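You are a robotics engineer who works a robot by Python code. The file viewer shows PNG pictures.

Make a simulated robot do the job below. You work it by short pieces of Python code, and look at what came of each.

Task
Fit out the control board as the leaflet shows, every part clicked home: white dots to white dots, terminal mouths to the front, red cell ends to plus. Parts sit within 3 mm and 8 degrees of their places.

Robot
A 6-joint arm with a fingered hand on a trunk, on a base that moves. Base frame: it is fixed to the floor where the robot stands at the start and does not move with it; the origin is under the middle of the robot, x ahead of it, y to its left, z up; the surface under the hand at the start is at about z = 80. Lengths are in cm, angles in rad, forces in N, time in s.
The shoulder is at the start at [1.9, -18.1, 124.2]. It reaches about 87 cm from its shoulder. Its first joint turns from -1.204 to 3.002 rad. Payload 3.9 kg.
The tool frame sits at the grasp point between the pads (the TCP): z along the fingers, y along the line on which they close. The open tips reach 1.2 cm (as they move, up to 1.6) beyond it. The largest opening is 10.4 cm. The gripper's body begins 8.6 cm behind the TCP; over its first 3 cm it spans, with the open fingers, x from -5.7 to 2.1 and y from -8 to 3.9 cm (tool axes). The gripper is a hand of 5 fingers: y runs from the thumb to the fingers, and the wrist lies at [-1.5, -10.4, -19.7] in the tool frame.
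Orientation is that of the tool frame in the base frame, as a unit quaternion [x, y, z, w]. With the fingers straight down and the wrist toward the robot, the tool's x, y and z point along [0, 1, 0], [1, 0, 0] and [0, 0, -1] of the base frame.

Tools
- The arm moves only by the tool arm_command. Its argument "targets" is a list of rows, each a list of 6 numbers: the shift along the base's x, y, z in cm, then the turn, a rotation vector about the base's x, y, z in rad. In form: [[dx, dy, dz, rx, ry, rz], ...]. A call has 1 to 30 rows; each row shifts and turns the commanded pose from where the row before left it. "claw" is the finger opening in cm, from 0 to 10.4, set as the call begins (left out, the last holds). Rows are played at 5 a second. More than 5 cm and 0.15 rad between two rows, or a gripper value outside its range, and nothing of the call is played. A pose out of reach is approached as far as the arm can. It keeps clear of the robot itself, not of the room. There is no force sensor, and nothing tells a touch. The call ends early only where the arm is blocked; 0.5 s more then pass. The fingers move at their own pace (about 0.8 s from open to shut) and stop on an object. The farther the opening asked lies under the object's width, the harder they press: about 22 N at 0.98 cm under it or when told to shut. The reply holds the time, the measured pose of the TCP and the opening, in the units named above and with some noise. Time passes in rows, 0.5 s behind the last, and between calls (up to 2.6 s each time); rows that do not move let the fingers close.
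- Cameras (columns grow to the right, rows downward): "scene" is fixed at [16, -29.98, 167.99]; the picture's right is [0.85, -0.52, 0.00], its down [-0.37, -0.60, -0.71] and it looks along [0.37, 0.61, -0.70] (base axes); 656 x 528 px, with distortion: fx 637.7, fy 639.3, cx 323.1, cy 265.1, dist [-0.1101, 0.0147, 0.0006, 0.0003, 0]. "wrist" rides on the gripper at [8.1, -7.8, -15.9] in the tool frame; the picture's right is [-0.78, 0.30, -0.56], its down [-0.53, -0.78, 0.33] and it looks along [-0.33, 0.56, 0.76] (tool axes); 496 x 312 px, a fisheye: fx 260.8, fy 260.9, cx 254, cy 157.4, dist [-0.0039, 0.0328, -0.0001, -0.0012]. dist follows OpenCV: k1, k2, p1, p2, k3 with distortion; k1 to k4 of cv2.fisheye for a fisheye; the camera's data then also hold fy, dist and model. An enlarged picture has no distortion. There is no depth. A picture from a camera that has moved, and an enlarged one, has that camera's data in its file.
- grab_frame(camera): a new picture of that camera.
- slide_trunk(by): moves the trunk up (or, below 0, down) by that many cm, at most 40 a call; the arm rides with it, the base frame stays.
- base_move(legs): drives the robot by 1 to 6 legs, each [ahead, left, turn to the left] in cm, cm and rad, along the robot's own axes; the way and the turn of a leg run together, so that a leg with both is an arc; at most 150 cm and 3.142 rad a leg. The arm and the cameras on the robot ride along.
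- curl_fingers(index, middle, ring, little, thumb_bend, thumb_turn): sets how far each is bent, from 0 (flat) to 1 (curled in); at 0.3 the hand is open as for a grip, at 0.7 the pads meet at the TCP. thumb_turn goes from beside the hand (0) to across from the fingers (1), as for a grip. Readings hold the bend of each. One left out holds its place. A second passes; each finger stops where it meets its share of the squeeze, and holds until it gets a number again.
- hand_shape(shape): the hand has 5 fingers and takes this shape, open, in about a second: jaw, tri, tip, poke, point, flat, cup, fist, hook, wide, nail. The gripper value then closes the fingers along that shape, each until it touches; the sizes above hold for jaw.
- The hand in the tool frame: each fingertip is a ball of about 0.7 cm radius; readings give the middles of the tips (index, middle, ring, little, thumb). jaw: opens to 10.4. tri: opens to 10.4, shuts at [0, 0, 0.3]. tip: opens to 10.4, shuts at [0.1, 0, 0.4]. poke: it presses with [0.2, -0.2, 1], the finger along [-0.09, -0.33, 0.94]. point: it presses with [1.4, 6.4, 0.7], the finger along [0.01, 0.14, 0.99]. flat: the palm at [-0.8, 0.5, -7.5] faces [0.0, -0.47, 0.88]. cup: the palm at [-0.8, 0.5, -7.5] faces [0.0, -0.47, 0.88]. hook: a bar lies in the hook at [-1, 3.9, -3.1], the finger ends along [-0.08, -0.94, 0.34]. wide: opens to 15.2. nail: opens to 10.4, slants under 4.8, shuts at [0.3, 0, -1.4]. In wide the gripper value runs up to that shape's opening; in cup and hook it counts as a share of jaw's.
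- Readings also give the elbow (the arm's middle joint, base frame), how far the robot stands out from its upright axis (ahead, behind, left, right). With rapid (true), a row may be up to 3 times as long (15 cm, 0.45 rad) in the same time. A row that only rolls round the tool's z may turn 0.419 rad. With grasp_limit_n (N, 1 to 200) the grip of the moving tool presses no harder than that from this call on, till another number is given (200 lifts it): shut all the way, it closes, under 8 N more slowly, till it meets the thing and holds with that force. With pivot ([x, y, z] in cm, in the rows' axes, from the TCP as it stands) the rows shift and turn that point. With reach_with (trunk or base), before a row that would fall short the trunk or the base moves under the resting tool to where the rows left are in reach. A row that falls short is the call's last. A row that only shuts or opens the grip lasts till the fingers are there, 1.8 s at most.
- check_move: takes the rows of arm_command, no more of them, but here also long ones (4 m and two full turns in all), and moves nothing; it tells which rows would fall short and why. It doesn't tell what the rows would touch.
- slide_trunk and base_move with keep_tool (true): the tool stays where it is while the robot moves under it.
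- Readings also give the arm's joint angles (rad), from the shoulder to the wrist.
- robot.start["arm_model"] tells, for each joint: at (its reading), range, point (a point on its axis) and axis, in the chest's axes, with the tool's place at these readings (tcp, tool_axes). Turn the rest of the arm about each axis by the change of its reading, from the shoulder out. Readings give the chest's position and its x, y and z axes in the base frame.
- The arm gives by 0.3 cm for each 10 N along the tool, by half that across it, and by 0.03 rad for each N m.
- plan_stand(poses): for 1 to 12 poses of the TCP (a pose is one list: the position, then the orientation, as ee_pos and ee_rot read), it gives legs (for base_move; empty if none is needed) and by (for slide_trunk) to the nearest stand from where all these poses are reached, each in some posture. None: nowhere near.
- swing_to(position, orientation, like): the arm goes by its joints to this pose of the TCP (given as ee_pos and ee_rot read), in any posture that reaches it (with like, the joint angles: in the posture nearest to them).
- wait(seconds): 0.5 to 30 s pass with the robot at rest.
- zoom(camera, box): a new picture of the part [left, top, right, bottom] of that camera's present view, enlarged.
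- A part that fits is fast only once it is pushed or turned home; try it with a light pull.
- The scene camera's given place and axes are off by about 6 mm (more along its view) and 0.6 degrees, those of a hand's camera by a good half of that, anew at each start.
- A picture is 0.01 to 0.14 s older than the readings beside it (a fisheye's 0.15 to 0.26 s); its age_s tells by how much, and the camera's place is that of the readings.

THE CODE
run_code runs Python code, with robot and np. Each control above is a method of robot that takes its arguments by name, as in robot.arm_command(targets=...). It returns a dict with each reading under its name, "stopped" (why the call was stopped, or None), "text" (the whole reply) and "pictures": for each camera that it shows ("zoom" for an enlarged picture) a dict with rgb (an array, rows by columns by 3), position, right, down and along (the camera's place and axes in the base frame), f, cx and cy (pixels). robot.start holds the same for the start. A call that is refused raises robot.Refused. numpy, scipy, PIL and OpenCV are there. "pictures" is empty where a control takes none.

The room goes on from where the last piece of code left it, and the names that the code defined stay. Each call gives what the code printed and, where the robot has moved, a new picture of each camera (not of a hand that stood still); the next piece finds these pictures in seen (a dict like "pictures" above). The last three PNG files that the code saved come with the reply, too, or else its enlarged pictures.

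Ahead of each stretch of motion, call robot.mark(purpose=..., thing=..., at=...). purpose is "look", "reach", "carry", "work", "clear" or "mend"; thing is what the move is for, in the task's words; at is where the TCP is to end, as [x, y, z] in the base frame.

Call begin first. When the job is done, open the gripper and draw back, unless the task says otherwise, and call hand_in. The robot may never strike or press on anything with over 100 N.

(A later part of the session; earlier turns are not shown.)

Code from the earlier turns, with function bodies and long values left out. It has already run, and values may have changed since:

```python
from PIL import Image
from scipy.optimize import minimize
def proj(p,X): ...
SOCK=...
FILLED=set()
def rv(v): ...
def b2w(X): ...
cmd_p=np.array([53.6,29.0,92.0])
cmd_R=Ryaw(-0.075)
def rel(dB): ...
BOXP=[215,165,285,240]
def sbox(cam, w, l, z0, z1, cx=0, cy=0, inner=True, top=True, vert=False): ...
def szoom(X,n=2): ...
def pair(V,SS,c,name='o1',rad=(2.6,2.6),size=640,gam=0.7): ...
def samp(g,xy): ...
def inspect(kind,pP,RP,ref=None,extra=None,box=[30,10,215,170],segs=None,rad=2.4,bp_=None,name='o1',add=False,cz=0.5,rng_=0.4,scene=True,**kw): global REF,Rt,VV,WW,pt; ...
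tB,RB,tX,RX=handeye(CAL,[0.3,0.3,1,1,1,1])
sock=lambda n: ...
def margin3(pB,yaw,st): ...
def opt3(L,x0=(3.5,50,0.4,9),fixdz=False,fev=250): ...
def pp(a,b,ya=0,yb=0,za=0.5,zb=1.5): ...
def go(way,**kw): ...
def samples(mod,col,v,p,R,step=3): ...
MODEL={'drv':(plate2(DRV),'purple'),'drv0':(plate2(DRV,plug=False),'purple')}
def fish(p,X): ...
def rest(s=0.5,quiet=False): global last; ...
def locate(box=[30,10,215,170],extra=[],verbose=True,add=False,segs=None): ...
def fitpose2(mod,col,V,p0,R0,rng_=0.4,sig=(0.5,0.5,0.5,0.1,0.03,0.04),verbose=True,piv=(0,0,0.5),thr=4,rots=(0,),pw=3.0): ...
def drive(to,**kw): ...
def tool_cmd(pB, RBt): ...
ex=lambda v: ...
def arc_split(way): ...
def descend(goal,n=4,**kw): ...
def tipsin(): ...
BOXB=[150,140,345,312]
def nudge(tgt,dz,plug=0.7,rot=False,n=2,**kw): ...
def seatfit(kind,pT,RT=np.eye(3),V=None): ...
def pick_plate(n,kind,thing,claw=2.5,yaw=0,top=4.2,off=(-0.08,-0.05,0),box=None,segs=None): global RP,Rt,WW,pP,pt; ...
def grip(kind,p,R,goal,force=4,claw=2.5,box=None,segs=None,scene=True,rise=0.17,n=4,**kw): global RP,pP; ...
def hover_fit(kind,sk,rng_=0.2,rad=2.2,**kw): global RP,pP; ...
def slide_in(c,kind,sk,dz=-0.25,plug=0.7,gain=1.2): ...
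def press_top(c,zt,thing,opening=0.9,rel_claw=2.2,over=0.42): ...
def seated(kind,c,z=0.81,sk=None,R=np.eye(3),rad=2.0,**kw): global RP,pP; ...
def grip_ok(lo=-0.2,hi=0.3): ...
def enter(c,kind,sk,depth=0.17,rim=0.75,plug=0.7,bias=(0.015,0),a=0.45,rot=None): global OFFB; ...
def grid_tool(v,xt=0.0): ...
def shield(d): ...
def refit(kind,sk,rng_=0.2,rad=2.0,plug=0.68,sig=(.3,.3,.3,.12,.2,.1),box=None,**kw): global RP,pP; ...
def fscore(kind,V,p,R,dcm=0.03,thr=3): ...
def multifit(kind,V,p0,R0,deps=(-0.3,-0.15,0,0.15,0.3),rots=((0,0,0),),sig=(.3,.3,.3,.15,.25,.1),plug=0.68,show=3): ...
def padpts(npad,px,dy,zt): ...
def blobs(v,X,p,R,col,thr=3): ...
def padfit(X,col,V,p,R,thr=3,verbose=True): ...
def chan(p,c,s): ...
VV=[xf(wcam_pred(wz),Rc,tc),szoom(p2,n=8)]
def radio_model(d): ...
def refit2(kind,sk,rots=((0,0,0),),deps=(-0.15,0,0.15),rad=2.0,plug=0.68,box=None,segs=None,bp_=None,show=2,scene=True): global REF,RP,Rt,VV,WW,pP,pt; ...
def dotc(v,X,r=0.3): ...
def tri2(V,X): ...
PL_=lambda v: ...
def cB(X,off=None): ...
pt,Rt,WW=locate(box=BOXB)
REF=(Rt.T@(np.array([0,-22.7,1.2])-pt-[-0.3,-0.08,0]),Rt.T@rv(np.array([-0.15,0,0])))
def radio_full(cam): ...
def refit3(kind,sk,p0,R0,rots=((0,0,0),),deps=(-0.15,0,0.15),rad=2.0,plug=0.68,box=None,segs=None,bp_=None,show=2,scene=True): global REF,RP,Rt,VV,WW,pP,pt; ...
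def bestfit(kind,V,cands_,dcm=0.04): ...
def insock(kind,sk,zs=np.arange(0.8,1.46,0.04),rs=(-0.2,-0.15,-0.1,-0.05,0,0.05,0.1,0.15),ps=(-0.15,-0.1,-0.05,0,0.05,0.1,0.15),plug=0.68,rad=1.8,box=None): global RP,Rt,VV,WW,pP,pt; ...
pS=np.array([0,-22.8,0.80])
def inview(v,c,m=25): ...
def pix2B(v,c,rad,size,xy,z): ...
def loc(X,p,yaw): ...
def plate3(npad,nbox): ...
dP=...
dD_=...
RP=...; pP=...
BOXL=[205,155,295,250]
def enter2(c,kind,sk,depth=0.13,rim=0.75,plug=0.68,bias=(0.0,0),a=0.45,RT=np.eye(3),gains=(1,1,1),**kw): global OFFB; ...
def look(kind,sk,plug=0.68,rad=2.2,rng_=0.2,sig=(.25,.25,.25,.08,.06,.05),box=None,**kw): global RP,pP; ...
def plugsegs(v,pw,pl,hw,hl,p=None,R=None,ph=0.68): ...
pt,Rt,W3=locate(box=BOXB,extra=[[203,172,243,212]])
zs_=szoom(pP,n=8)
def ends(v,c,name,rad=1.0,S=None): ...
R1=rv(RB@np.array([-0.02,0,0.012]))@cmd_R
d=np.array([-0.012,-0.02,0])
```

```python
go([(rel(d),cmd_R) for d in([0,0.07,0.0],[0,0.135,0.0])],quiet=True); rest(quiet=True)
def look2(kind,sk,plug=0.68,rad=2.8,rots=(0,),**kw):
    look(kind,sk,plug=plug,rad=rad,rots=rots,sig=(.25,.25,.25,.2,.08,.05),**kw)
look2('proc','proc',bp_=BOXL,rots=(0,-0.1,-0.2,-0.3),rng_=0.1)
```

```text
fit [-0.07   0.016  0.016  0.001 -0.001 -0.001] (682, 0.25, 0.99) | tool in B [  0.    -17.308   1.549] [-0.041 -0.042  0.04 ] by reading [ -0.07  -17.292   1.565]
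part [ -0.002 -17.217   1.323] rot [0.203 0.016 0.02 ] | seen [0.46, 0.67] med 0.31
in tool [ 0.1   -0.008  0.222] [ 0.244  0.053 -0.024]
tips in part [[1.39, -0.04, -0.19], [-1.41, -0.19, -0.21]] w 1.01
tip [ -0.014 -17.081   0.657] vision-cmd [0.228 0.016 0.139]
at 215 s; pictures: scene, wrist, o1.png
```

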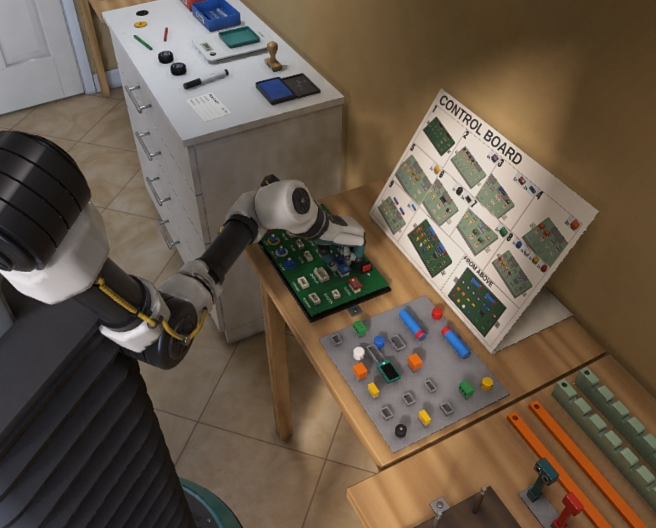

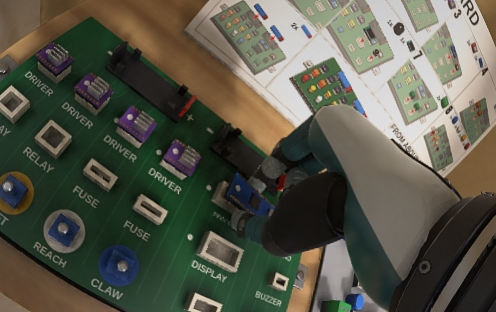

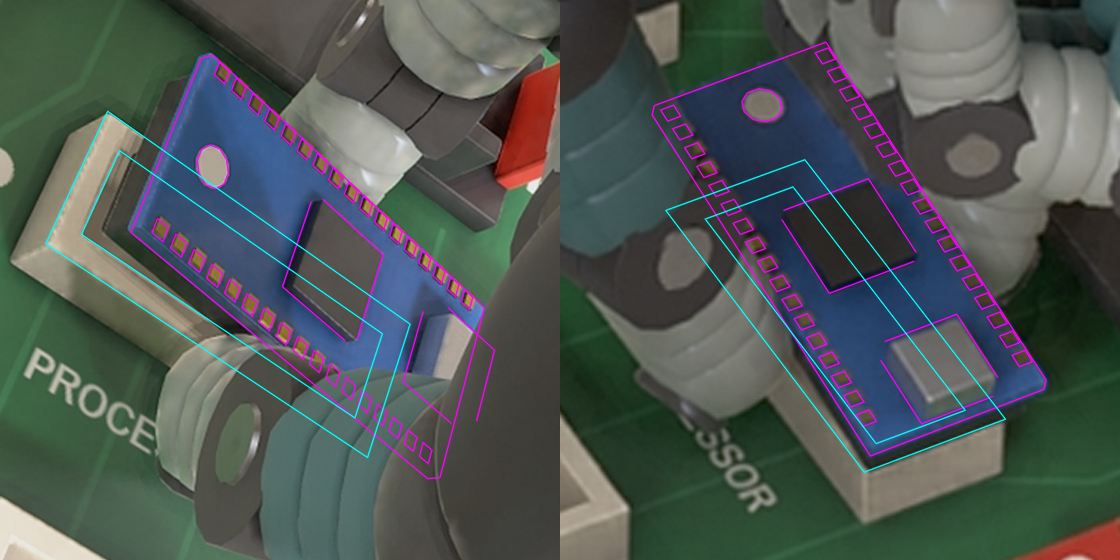

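```python
OFFB=np.array([0.245,0.085,-0.03])
robot.mark(purpose='work',thing='processor',at=b2w([0,-17.1,2.26]).round(1).tolist())
go([(cB([0,-17.3,1.5]),cmd_R),(cB([0,-17.32,2.5]),cmd_R),(cB([0,-17.36,3.45]),cmd_R)],quiet=True,claw=2.7,grasp_limit_n=22)
look2('proc','proc',bp_=BOXL,rots=(0,),rng_=0) if False else None
rest(quiet=True)
pP,RP=inspect('proc',pP,RP,box=BOXB,extra=sock('proc'),rad=2.8,cz=0,rng_=0.1,rots=(0,-0.1,-0.2,-0.3,-0.4),sig=(.25,.25,.25,.2,.08,.05),thr=3,bp_=BOXL); tipsin(); print('tip',pP+RP@[0,0,-0.68],'vision-cmd',pt-RB.T@(cmd_p-tB))
```

```text
fit [-0.205 -0.108  0.009 -0.001 -0.001  0.001] (671, 0.23, 0.98) | tool in B [ -0.083 -17.34    3.456] [-0.043 -0.04   0.04 ] by reading [ -0.289 -17.448   3.465]
part [ -0.211 -17.234   1.338] rot [0.198 0.092 0.03 ] | seen [0.42, 0.56] med 0.38
in tool [ 0.204 -0.207  2.105] [ 0.243  0.127 -0.012]
tips in part [[2.03, 0.37, 1.94], [-2.11, 0.16, 1.53]] w 2.75
tip [ -0.275 -17.101   0.674] vision-cmd [ 0.162  0.105 -0.024]
at 216 s; pictures: scene, wrist, o1.png
```

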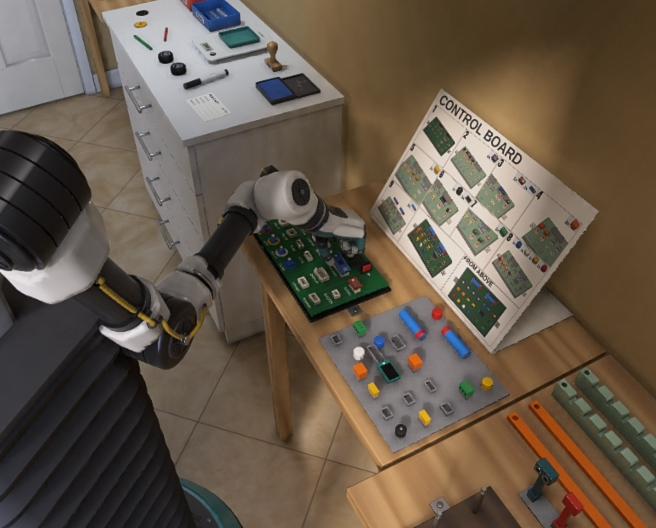

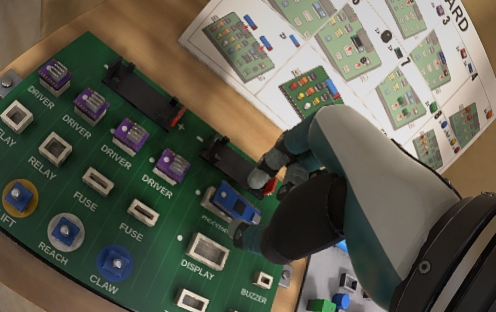

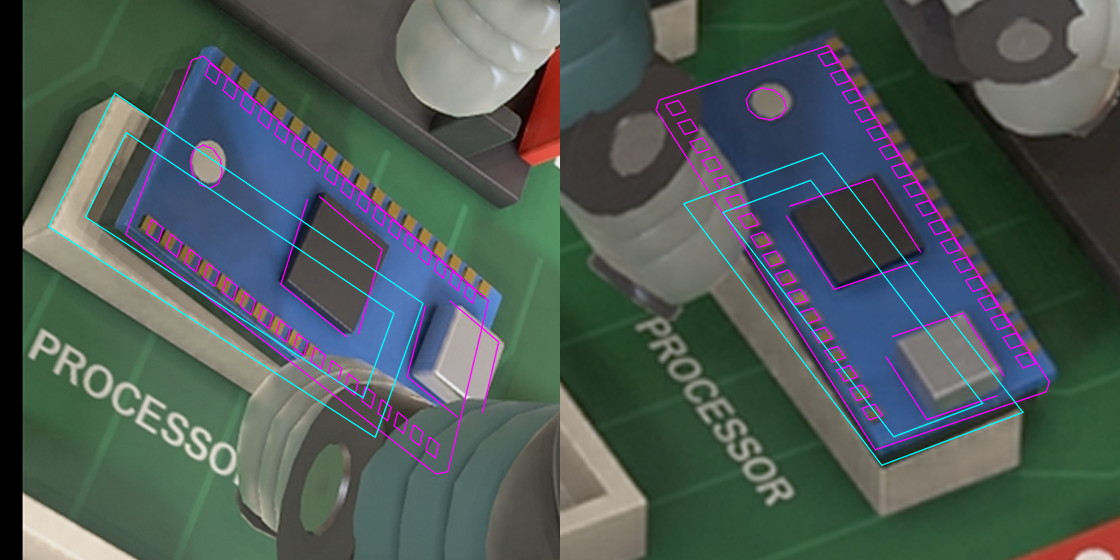

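```python
def rockfit(kind,sk,zs,rs,ps,ys=(0,),plug=0.68,rad=2.8,new=False,bp_=None,name='o1'):
    global pt,Rt,WW,VV,pP,RP,REF
    c=SOCK[sk][:2]
    if new: pt,Rt,WW=locate(box=BOXB,extra=[bp_ or BOXP]); VV=[WW[1],szoom([c[0],c[1],1.2],n=4)]
    R0=rv(np.array([np.mean(ps),np.mean(rs),0])); p0=np.array([c[0],c[1],np.mean(zs)+plug]); D=[d for v in VV for d in samples(*MODEL[kind],v,p0,R0)]
    tot={id(v):sum(d[4].sum() for d in D if d[0] is v) for v in VV}
    def pose(x): R=rv(x[3:]); return np.array([c[0]+x[0],c[1]+x[1],x[2]])+R@[0,0,plug],R
    def score(x,dcm):
        p,R=pose(x); s=0
        for v,ch,X,n,W,sc_ in D:
            d=max(1.0,dcm*sc_); g=chan(v,ch,round(d*0.5,1)); uv=proj(v,X@R.T+p)
            s+=np.sum(W*np.tanh((samp(g,uv+n*d)-samp(g,uv-n*d))/9))/tot[id(v)]
        return s-2*(x[0]**2+x[1]**2)
    C=sorted([(score(np.array([0,0,z,q,r,y]),0.06),z,q,r,y) for z in zs for q in ps for r in rs for y in ys],reverse=True); best=[]
    for cand in C[:6]:
        x=np.r_[0,0,cand[1:]]
        for dcm in(0.06,0.03):
            r=minimize(lambda y:-score(y,dcm),x,method='Nelder-Mead',options=dict(maxfev=350,initial_simplex=x+np.r_[np.zeros((1,6)),np.diag([.03,.03,.03,.02,.02,.015])])); x=r.x
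        best.append((r.fun,x))
    best.sort(key=lambda o:o[0])
    for b in best[:2]: print(round(-b[0],3),b[1])
    p,R=pose(best[0][1]); pP,RP,SS=fitpose2(*MODEL[kind],VV,p,R,rng_=0,sig=(.05,.05,.05,.03,.03,.02),thr=3); REF=(Rt.T@(pP-pt),Rt.T@RP)
    print('tip',pP+RP@[0,0,-plug],'vision-cmd',pt-RB.T@(cmd_p-tB)); tipsin()
    pair(VV,[[SS[i],sock(sk)(v)] for i,v in enumerate(VV)],pP,rad=(rad,rad),size=640,name=name)
rockfit('proc','proc',np.arange(0.55,0.86,0.05),np.arange(-0.25,0.11,0.04),np.arange(0.1,0.31,0.04))
```

```text
1.344 [ 0.079  0.003  0.718  0.192 -0.111  0.003]
1.344 [ 0.08   0.004  0.718  0.192 -0.111  0.003]
part [ -0.049 -17.227   1.364] rot [ 0.2   -0.083  0.011] | seen [0.61, 0.8] med 0.26
tip [  0.006 -17.091   0.7  ] vision-cmd [ 0.162  0.105 -0.024]
tips in part [[2.18, 0.36, 1.54], [-1.98, 0.14, 1.86]] w 2.75
at 216 s; pictures: o1.png
```

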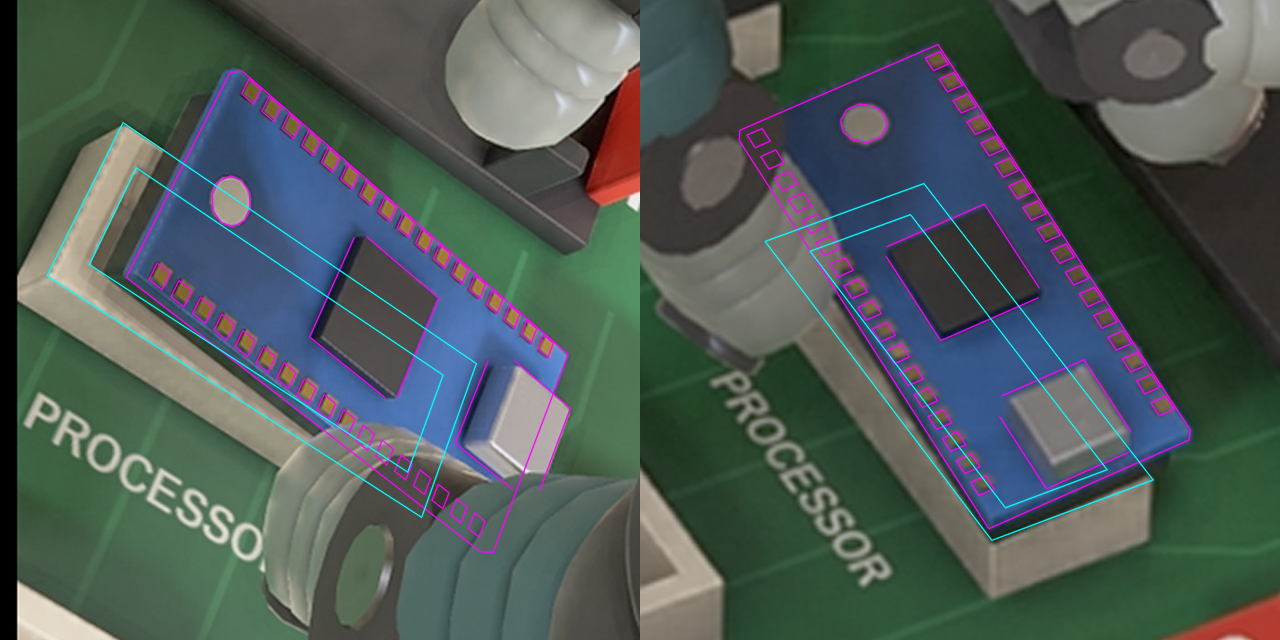

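```python
OFFB=np.array([0.22,0.09,-0.03])
W=[[-0.1,-17.35,3.42],[-0.1,-17.35,3.15],[-0.08,-17.3,2.98],[-0.02,-17.15,2.92],[0,-17.06,2.85],[0,-17.06,2.6],[0,-17.07,2.45]]
go([(cB(x),cmd_R) for x in W],quiet=True,claw=0.25); rest(quiet=True)
rockfit('proc','proc',np.arange(0.1,0.72,0.05),(-0.05,0,0.05),np.arange(-0.2,0.21,0.04),new=True,bp_=BOXL)
```

```text
fit [-0.073  0.073  0.036 -0.001 -0.001  0.001] (660, 0.25, 0.97) | tool in B [  0.011 -17.083   2.84 ] [-0.04  -0.043  0.04 ] by reading [ -0.061 -17.01    2.875]
0.749 [-0.157  0.057  0.596  0.065  0.069  0.019]
0.749 [-0.156  0.057  0.596  0.065  0.069  0.019]
part [ -0.076 -17.064   1.278] rot [0.068 0.063 0.019] | seen [0.27, 0.4] med 0.36
tip [ -0.119 -17.019   0.601] vision-cmd [0.231 0.077 0.36 ]
tips in part [[0.78, 0.24, 1.29], [-0.9, 0.06, 1.15]] w 0.25
at 219 s; pictures: scene, wrist, o1.png
```

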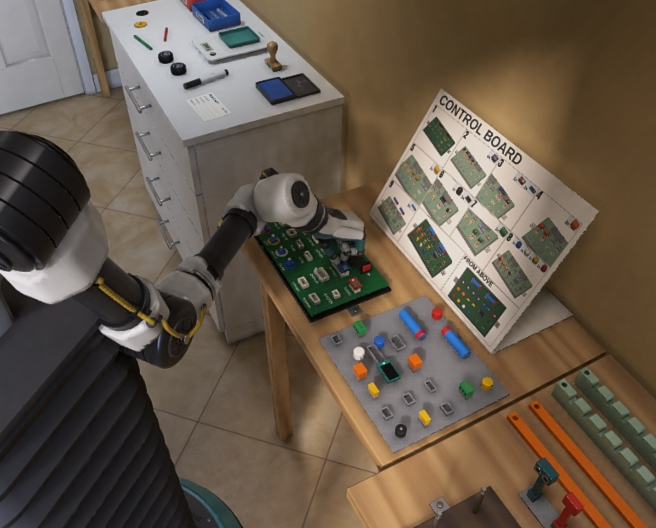

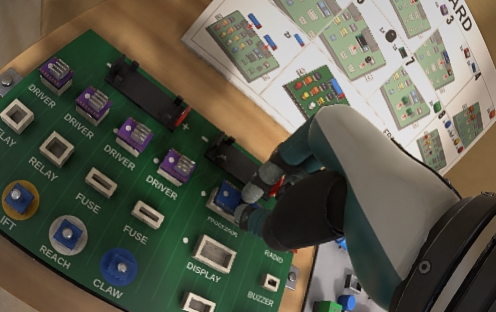

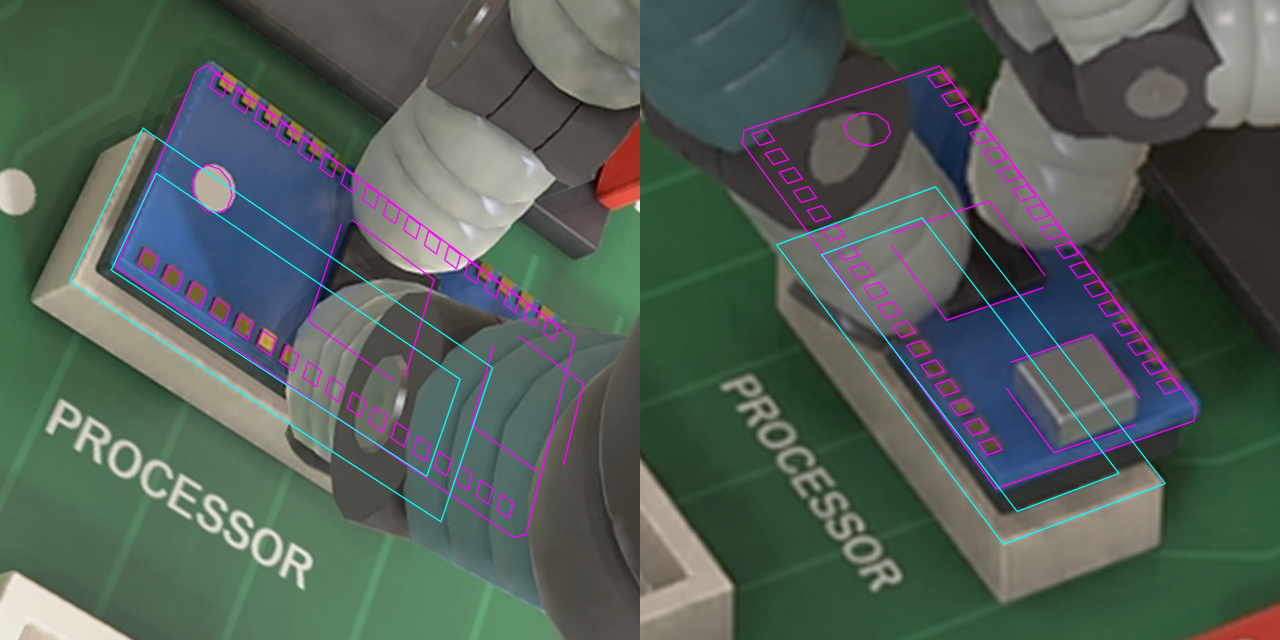

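```python
_samples=samples
def occl(v,X):
    # true where the fingers hide the points X (board frame)
    hid=np.zeros(len(X),bool); o=v['position']; D=X-o; Ln=np.linalg.norm(D,axis=1); D=D/Ln[:,None]
    for i,s in((0,1),(4,-1)):
        t=np.array(last['fingertips'][i]); t=np.array([0,s*(last['fingertips'][0][1]-last['fingertips'][4][1])/2,0.33])
        for off,r in(((0,0,0),0.62),((0,s*0.3,-0.8),0.75),((0,s*0.6,-1.5),0.85),((0,s*0.9,-2.3),0.9),((0,s*1.3,-3.2),0.95),((0,s*1.8,-4.3),1.1),((0,s*2.2,-5.5),1.3)):
            c=pt+Rt@(t+off); a=D@(c-o); d=np.linalg.norm(o+D*a[:,None]-c,axis=1); hid|=(d<r)&(a<Ln)
    return hid
USEOCC=True
def samples(mod,col,v,p,R,step=3):
    out=[]
    for v_,ch,X,n,W,sc_ in _samples(mod,col,v,p,R,step):
        k=~occl(v,X@R.T+p) if USEOCC else np.ones(len(X),bool)
        if k.sum()>0: out.append((v_,ch,X[k],n[k],W[k],sc_))
    return out
rockfit('proc','proc',np.arange(0.45,0.72,0.03),(-0.06,-0.03,0,0.03),np.arange(-0.02,0.11,0.02))
go([(rel(d),cmd_R) for d in([0,0.06,-0.05],[0,0.09,-0.25],[0,0.09,-0.45])],quiet=True); rest(quiet=True)
rockfit('proc','proc',np.arange(0.1,0.65,0.04),(-0.04,0,0.04),np.arange(-0.09,0.1,0.03),new=True,bp_=BOXL)
```

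```text
1.44 [-0.165  0.033  0.624  0.053  0.062  0.012]
1.44 [-0.165  0.033  0.624  0.053  0.062  0.012]
part [ -0.071 -17.08    1.292] rot [0.058 0.055 0.016] | seen [0.45, 0.76] med 0.41
tip [ -0.108 -17.041   0.614] vision-cmd [0.231 0.077 0.36 ]
tips in part [[0.78, 0.24, 1.27], [-0.9, 0.06, 1.14]] w 0.25
fit [-0.015 -0.004 -0.114  0.001 -0.    -0.001] (655, 0.24, 0.99) | tool in B [  0.025 -17.02    2.519] [-0.04  -0.045  0.04 ] by reading [  0.01  -17.025   2.405]
1.329 [-0.138 -0.065  0.245 -0.023  0.053 -0.015]
1.329 [-0.139 -0.066  0.249 -0.022  0.055 -0.015]
part [ -0.113 -17.141   0.918] rot [-0.028  0.099 -0.01 ] | seen [0.57, 0.5] med 0.47
tip [ -0.18  -17.159   0.241] vision-cmd [0.245 0.05  0.489]
tips in part [[0.87, 0.2, 1.43], [-0.98, 0.1, 1.18]] w 0.56
at 221 s; pictures: scene, wrist, o1.png
```

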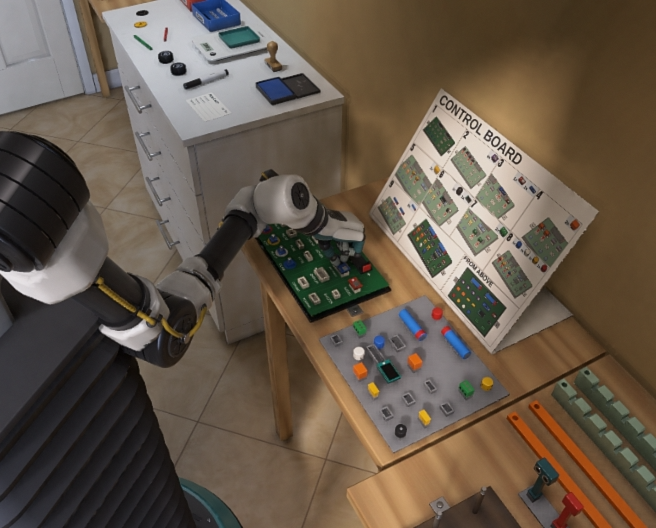

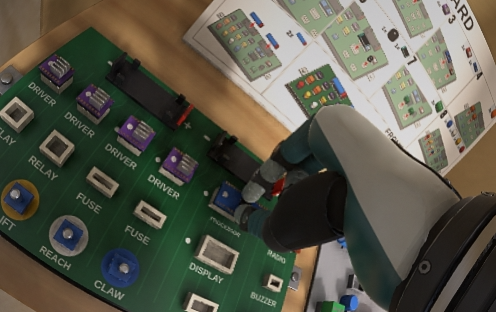

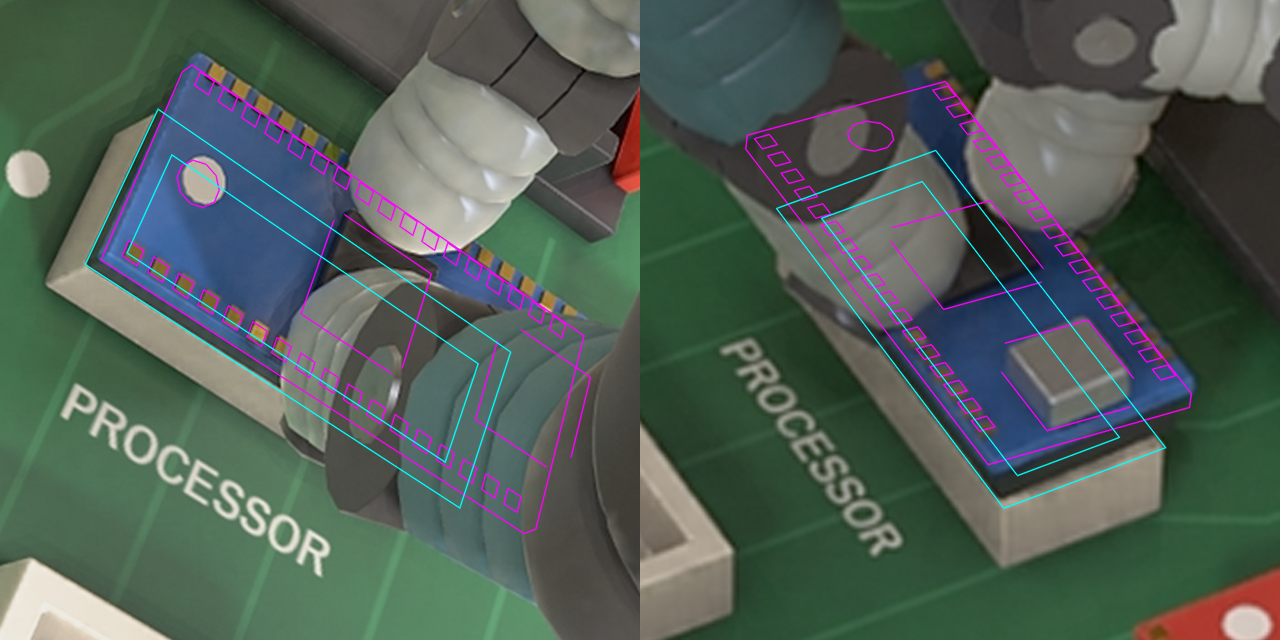

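```python
def plate4(npad,nbox,d,col):
    f0=plate3(npad,nbox)(d)
    def f(cam):
        S=f0(cam); out=[]
        for s,ref,sg,wt,ch in S:
            ln=np.linalg.norm(s[1]-s[0])
            if ln>3 and sg==1 and s[0,2]>0.6: wt=0.15      # far long edge lies against the pads
            if abs(ln-0.15)<1e-6: wt=wt*1.6
            out.append((s,ref,sg,wt,ch))
        return out
    return (f,col)
MODEL['proc']=plate4(17,2,dP,'blue'); MODEL['disp']=plate4(15,1,dD_,'teal')
rockfit('proc','proc',np.arange(0.1,0.55,0.03),(-0.09,-0.06,-0.03,0,0.03),np.arange(-0.06,0.07,0.02))
```

```text
1.638 [ 0.034  0.016  0.324  0.008 -0.054  0.012]
1.638 [ 0.034  0.016  0.324  0.008 -0.054  0.012]
part [ -0.001 -17.107   1.002] rot [ 0.005 -0.045  0.011] | seen [0.66, 0.8] med 0.33
tip [  0.03  -17.103   0.322] vision-cmd [0.245 0.05  0.489]
tips in part [[0.95, 0.19, 1.2], [-0.92, 0.13, 1.22]] w 0.56
at 221 s; pictures: o1.png
```

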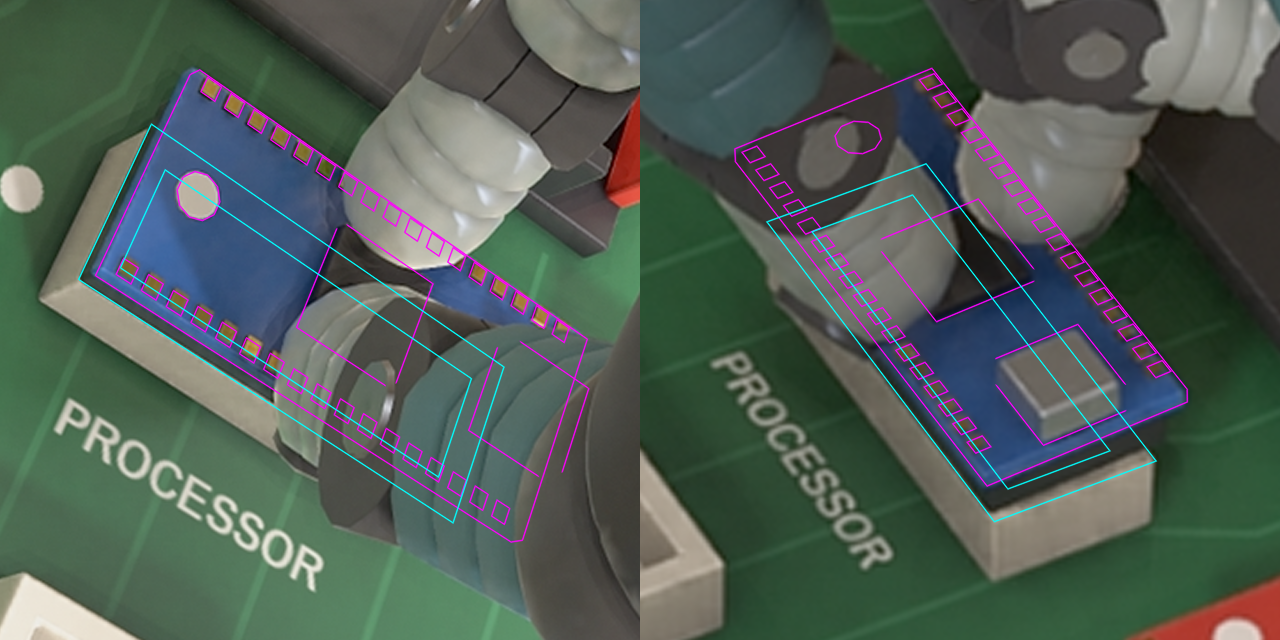

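```python
go([(rel(d),cmd_R) for d in([0.02,-0.02,-0.15],[0.03,-0.03,-0.36])],quiet=True); rest(quiet=True)
rockfit('proc','proc',np.arange(0.06,0.36,0.03),(-0.04,-0.02,0,0.02),(-0.02,0,0.02),new=True,bp_=BOXL)
```

```text
fit [-0.114  0.041  0.019  0.001 -0.001 -0.   ] (657, 0.24, 0.97) | tool in B [  0.03  -17.023   2.286] [-0.039 -0.044  0.04 ] by reading [ -0.084 -16.982   2.305]
1.681 [-0.002  0.022  0.117  0.007 -0.006  0.028]
1.681 [-0.002  0.021  0.117  0.007 -0.006  0.028]
part [ -0.006 -17.091   0.799] rot [ 0.006 -0.01   0.019] | seen [0.62, 0.82] med 0.25
tip [  0.    -17.087   0.119] vision-cmd [0.22  0.077 0.616]
tips in part [[0.99, 0.23, 1.1], [-0.93, -0.04, 1.29]] w 0.65
at 222 s; pictures: scene, wrist, o1.png
```

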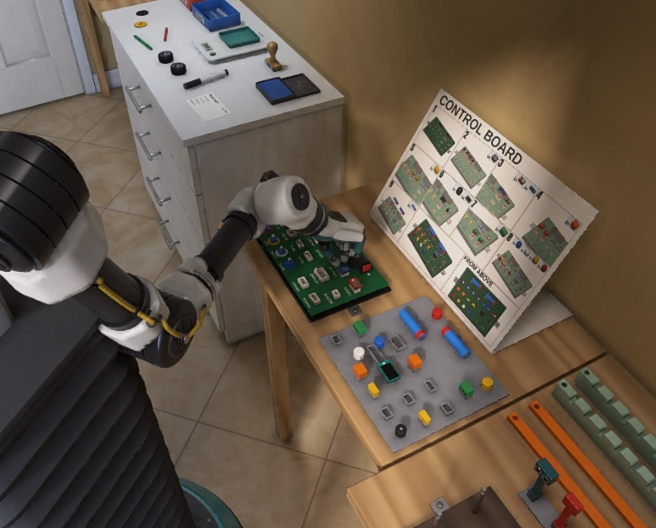

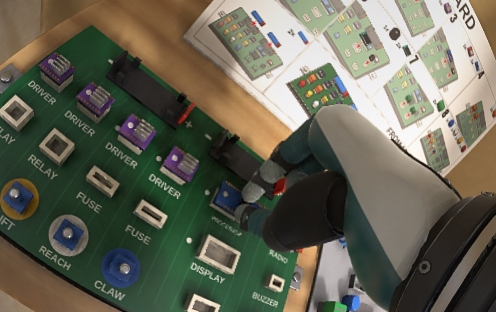

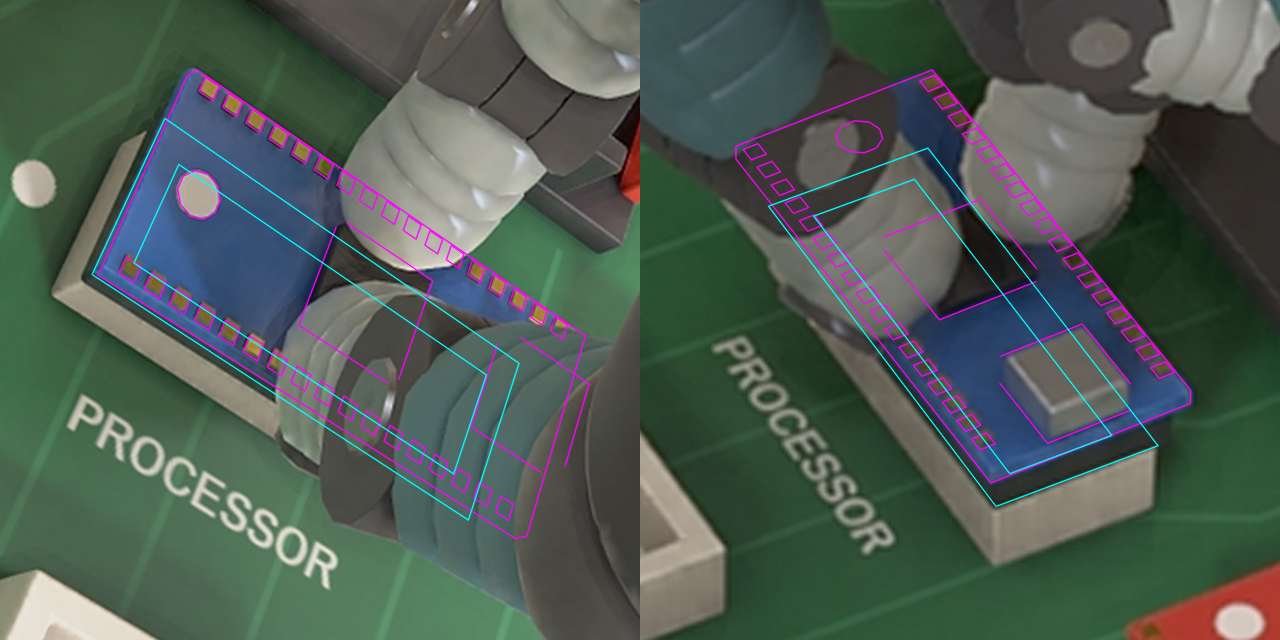

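```python
FILLED.add('proc')
st0=(3.57,35.32,0.613,9.5)
T={'rA':pp((-8.62,-39.9),(-4,0),za=0.8,zb=1.8),'rA2':pp((-8.62,-39.9),(-4,-3.8),za=0.8,zb=1.8),'rB':pp((0.38,-42.6),(-4,-3.8),za=0.8,zb=1.8),'rB1':pp((0.38,-42.6),(-4,0),za=0.8,zb=1.8),
'fA':pp((-8.62,-44.06),(-4,-7.6),za=0.8,zb=1.8),'fB':pp((-4.12,-52.2),(-4,-11.4),za=0.8,zb=1.8),
'buz':pp((-8.61,-52.45),(-4,-22.8),za=0.8,zb=1.8),'disp':pp((-4.3,-41.9),(-4,-17.1)),
'tA':pp((-4.1,-31.7),(-8,-17.4),za=0.8,zb=1.8),'tB':pp((4.9,-50.9),(-8,-22),za=0.8,zb=1.8),
'kR':pp((10.3,-34.8),(-8,0),za=0,zb=1.5),'kY':pp((8.9,-51.4),(-8,-3.8),za=0,zb=1.5),'kW':pp((-6.65,-36.07),(-8,-7.6),za=0,zb=1.5),'kB':pp((-2.3,-35.5),(-8,-11.4),za=0,zb=1.5),
'c1':pp((5,-35),(4.1,-6.2))}
stands={'now':st0,'A':(2.35,35,0.75,9.5),'B':(-1.5,46,0.55,9.5),'C':(-3.2,38,0.53,9.5)}
for k,L in T.items():
    print(k,{n:[round(min(m*3,sv),2) for m,sv,q in (margin3(pB,y,st) for pB,y in (L[0],L[1],L[2]))] for n,st in stands.items()})
```

```text
rA {'now': [np.float64(0.39), np.float64(0.34), np.float64(-0.03)], 'A': [np.float64(0.32), np.float64(0.25), np.float64(0.27)], 'B': [np.float64(0.33), np.float64(0.27), np.float64(0.28)], 'C': [np.float64(0.43), np.float64(0.41), np.float64(-0.13)]}
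rA2 {'now': [np.float64(0.39), np.float64(0.34), np.float64(-0.06)], 'A': [np.float64(0.32), np.float64(0.25), np.float64(0.28)], 'B': [np.float64(0.33), np.float64(0.27), np.float64(0.33)], 'C': [np.float64(0.43), np.float64(0.41), np.float64(0.15)]}
rB {'now': [np.float64(0.41), np.float64(0.36), np.float64(-0.06)], 'A': [np.float64(0.32), np.float64(0.25), np.float64(0.28)], 'B': [np.float64(0.3), np.float64(0.3), np.float64(0.33)], 'C': [np.float64(0.38), np.float64(0.39), np.float64(0.15)]}
rB1 {'now': [np.float64(0.41), np.float64(0.36), np.float64(-0.03)], 'A': [np.float64(0.32), np.float64(0.25), np.float64(0.27)], 'B': [np.float64(0.3), np.float64(0.3), np.float64(0.28)], 'C': [np.float64(0.38), np.float64(0.39), np.float64(-0.13)]}
fA {'now': [np.float64(0.34), np.float64(0.27), np.float64(-0.06)], 'A': [np.float64(0.24), np.float64(0.15), np.float64(0.31)], 'B': [np.float64(0.26), np.float64(0.2), np.float64(0.37)], 'C': [np.float64(0.41), np.float64(0.36), np.float64(0.24)]}
fB {'now': [np.float64(0.22), np.float64(0.13), np.float64(-0.0)], 'A': [np.float64(0.1), np.float64(-0.31), np.float64(0.38)], 'B': [np.float64(0.18), np.float64(0.14), np.float64(0.4)], 'C': [np.float64(0.3), np.float64(0.29), np.float64(0.3)]}
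buz {'now': [np.float64(0.18), np.float64(0.05), np.float64(0.3)], 'A': [np.float64(-0.07), np.float64(-0.5), np.float64(0.44)], 'B': [np.float64(0.13), np.float64(0.04), np.float64(0.44)], 'C': [np.float64(0.28), np.float64(0.23), np.float64(0.4)]}
disp {'now': [np.float64(0.4), np.float64(0.34), np.float64(0.15)], 'A': [np.float64(0.31), np.float64(0.24), np.float64(0.43)], 'B': [np.float64(0.32), np.float64(0.29), np.float64(0.42)], 'C': [np.float64(0.42), np.float64(0.42), np.float64(0.36)]}
tA {'now': [np.float64(0.43), np.float64(0.43), np.float64(-0.21)], 'A': [np.float64(0.42), np.float64(0.39), np.float64(0.17)], 'B': [np.float64(0.44), np.float64(0.42), np.float64(0.43)], 'C': [np.float64(0.43), np.float64(0.45), np.float64(0.25)]}
tB {'now': [np.float64(0.3), np.float64(0.28), np.float64(-0.08)], 'A': [np.float64(0.21), np.float64(0.16), np.float64(0.3)], 'B': [np.float64(0.19), np.float64(0.21), np.float64(0.44)], 'C': [np.float64(0.25), np.float64(0.27), np.float64(0.42)]}
kR {'now': [np.float64(0.35), np.float64(0.38), np.float64(-0.33)], 'A': [np.float64(0.35), np.float64(0.36), np.float64(-0.0)], 'B': [np.float64(0.15), np.float64(0.21), np.float64(-0.01)], 'C': [np.float64(-0.02), np.float64(0.14), np.float64(0.05)]}
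kY {'now': [np.float64(0.28), np.float64(0.28), np.float64(-0.37)], 'A': [np.float64(0.22), np.float64(0.21), np.float64(-0.01)], 'B': [np.float64(-0.02), np.float64(0.12), np.float64(0.06)], 'C': [np.float64(0.09), np.float64(0.17), np.float64(0.03)]}
kW {'now': [np.float64(0.42), np.float64(0.4), np.float64(-0.35)], 'A': [np.float64(0.39), np.float64(0.34), np.float64(0.02)], 'B': [np.float64(0.41), np.float64(0.37), np.float64(0.16)], 'C': [np.float64(0.44), np.float64(0.44), np.float64(0.03)]}
kB {'now': [np.float64(0.43), np.float64(0.42), np.float64(-0.3)], 'A': [np.float64(0.41), np.float64(0.37), np.float64(0.09)], 'B': [np.float64(0.39), np.float64(0.39), np.float64(0.3)], 'C': [np.float64(0.43), np.float64(0.44), np.float64(0.08)]}
c1 {'now': [np.float64(0.43), np.float64(0.44), np.float64(0.18)], 'A': [np.float64(0.41), np.float64(0.39), np.float64(0.23)], 'B': [np.float64(0.32), np.float64(0.34), np.float64(0.17)], 'C': [np.float64(0.3), np.float64(0.34), np.float64(-0.45)]}
at 222 s; pictures: none, as the robot has not moved
```

```python
L47=[((-8.62,-39.9,0.8),0),((-4,0,1.8),0),((-4,0,4.0),0),((-4.12,-52.2,0.8),0),((-4.12,-52.2,3.3),0),((-8.61,-52.45,0.8),0),((-8.61,-52.45,3.3),0),((4.9,-50.9,0.8),0),((4.9,-50.9,3.3),0),((-8,-17.4,1.8),0),((-8,-17.4,4),0)]
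import time; t0=time.time()
s1=opt3(L47,(-2,44,0.53,9.5),True,fev=120); print(s1,time.time()-t0)
for k,L in T.items():
    print(k,[round(float(min(m*3,sv)),2) for m,sv,q in (margin3(pB,y,s1[0]) for pB,y in L)])
```

```text
(array([-2.83, 44.41,  0.48,  9.5 ]), np.float64(0.181)) 1.9188613891601562
rA [0.41, 0.38, 0.18, 0.19]
rA2 [0.41, 0.38, 0.25, 0.24]
rB [0.33, 0.34, 0.25, 0.24]
rB1 [0.33, 0.34, 0.18, 0.19]
fA [0.35, 0.32, 0.31, 0.31]
fB [0.25, 0.24, 0.35, 0.37]
buz [0.23, 0.19, 0.42, 0.44]
disp [0.37, 0.37, 0.39, 0.41]
tA [0.44, 0.45, 0.4, 0.4]
tB [0.18, 0.22, 0.43, 0.44]
kR [-0.09, 0.11, -0.05, -0.09]
kY [-0.2, -0.02, -0.02, -0.06]
kW [0.43, 0.43, 0.05, 0.02]
kB [0.41, 0.43, 0.16, 0.14]
c1 [0.28, 0.32, -0.17, -0.01]
at 222 s; pictures: none, as the robot has not moved
```

```python
robot.mark(purpose='clear',thing='processor',at=b2w([0,-17.1,4.6]).round(1).tolist())
go([(rel(d),rv(RB@np.array([0.04,0,-0.04])*a)@cmd_R) for d,a in(([0,0,0.8],0),([0,0,2.0],0.5),([0,0,3.0],1))],quiet=True)
robot.mark(purpose='reach',thing='relay',at=b2w([-8.62,-39.9,1.0]).round(1).tolist())
r=drive((-2.83,44.41,0.48)); rest()
pt,Rt,WW=locate(box=[100,20,400,312],extra=[])
USEOCC=False
zp=szoom([0,-19.5,1.2],n=6)
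a,b,S1=fitpose2(*MODEL['proc'],[zp,WW[0]],np.array([0,-17.1,0.8]),np.eye(3),rng_=0,sig=(.1,.1,.1,.02,.02,.03),thr=3)
a,b,S2=fitpose2(*MODEL['radioN'],[zp],pS,np.eye(3),rng_=0,sig=(.1,.1,.1,.02,.02,.03),thr=3)
USEOCC=True
pair([WW[0],zp],[[S1[1]],[S1[0],S2[0]]],[0,-19.5,1.2],rad=(5,5),size=700)
```

```text
{'time_s': 225.1, 'stopped': None, 'ee_pos': [57.31, 44.14, 86.44], 'robot x, y, heading': [-3.29, 43.94, 0.478], 'chest position': [-5.52, 42.78, 133.79]}
t 225.6 ee [57.39 43.81 86.49] ee-cmd [ 0.08 -0.33  0.05] [0. 0. 0.] w 0.34 tips [0.14, 0.84, 0.37] [0.03, -0.94, 0.26]
fit [-0.17   0.03   0.149 -0.    -0.     0.   ] (249, 0.08, 0.98) | tool in B [ -6.    -16.516   4.644] [-0.004 -0.04  -0.133] by reading [ -6.17  -16.487   4.793]
part [ -0.003 -17.083   0.791] rot [ 0.006 -0.001  0.016] | seen [0.91, 0.63] med 0.29
part [  0.004 -22.764   0.834] rot [ 0.007 -0.008  0.006] | seen [0.77] med 0.47
at 226 s; pictures: scene, wrist, o1.png
```

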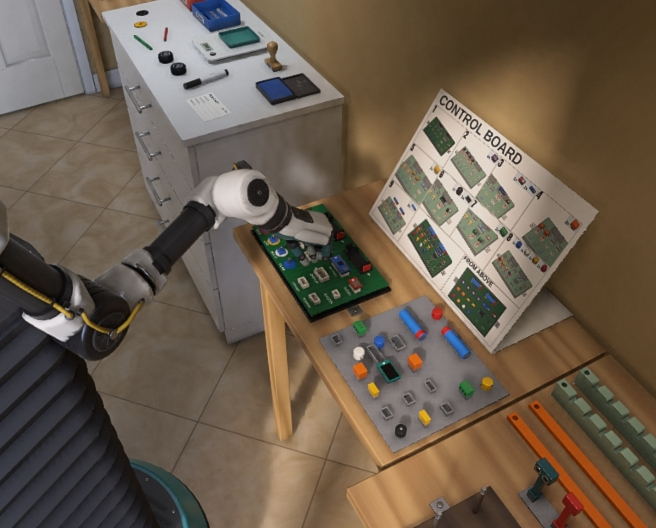

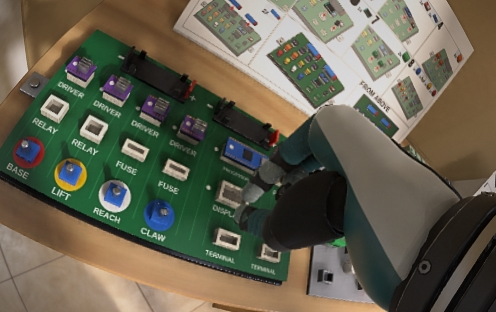

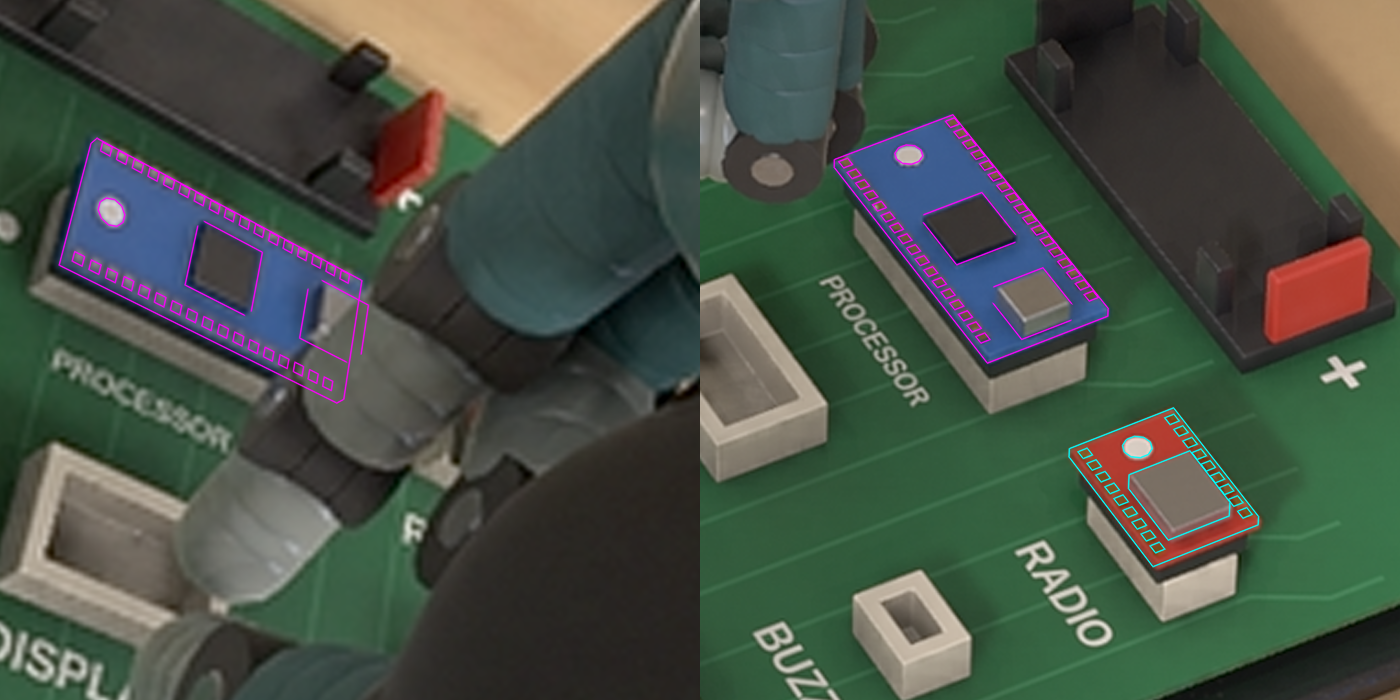

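```python
def wbox(X,half=22):
    w=WW[0]; uv=fish(w,np.array([X],float))[0]; return [uv[0]-half,uv[1]-half,uv[0]+half,uv[1]+half]
C_=[[0,-3.8*i,1.3] for i in range(4)]+[[0,-17.1,1.3]]
pt,Rt,W5=locate(box=[20,20,300,290],extra=[wbox(c,22 if i<4 else 36) for i,c in enumerate(C_)])
USEOCC=False
for i,c in enumerate(C_):
    kind='drv0' if i<4 else 'proc'
    a,b,S1=fitpose2(*MODEL[kind],[W5[i+1]]+([zp] if i==4 else []),np.array([c[0],c[1],0.8]),np.eye(3),rng_=0,sig=(.1,.1,.01 if i<4 else .1,.005,.005,.05),thr=3)
USEOCC=True
zA=szoom([-8.6,-42,0.5],n=6); zB=szoom([-5,-52,0.5],n=6); zC=szoom([3,-47,0.5],n=6); zT=szoom([-4,-33,0.5],n=6)
pair([zA,zB],[[],[]],[-8.6,-42,0.5],rad=(3.5,3.5),size=10,name='o3')
ims=[]
for v,c in((zA,[-8.6,-42,0.4]),(zB,[-6.3,-52.3,0.3]),(zT,[-4.1,-31.7,0.3])):
    pair([v],[[]],c,rad=(3.2,),size=520,name='o3'); ims.append(np.array(Image.open('o3.png')))
Image.fromarray(np.hstack(ims)).save('o1.png'); import os; os.remove('o3.png')
```

```text
fit [-0.165  0.029  0.146 -0.001 -0.     0.   ] (340, 0.08, 0.99) | tool in B [ -6.005 -16.515   4.648] [-0.004 -0.04  -0.133] by reading [ -6.17  -16.487   4.793]
part [-0.018  0.002  0.8  ] rot [-0.002 -0.001 -0.004] | seen [0.56] med 0.32
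part [-0.014 -3.791  0.8  ] rot [-0.001 -0.001  0.005] | seen [0.55] med 0.22
part [-0.014 -7.589  0.801] rot [ 0.    -0.001  0.025] | seen [0.59] med 0.31
part [ -0.01  -11.405   0.801] rot [-0.    -0.001  0.008] | seen [0.66] med 0.28
part [ -0.014 -17.107   0.813] rot [ 0.001 -0.002  0.015] | seen [0.64, 0.91] med 0.29
at 226 s; pictures: o1.png
```

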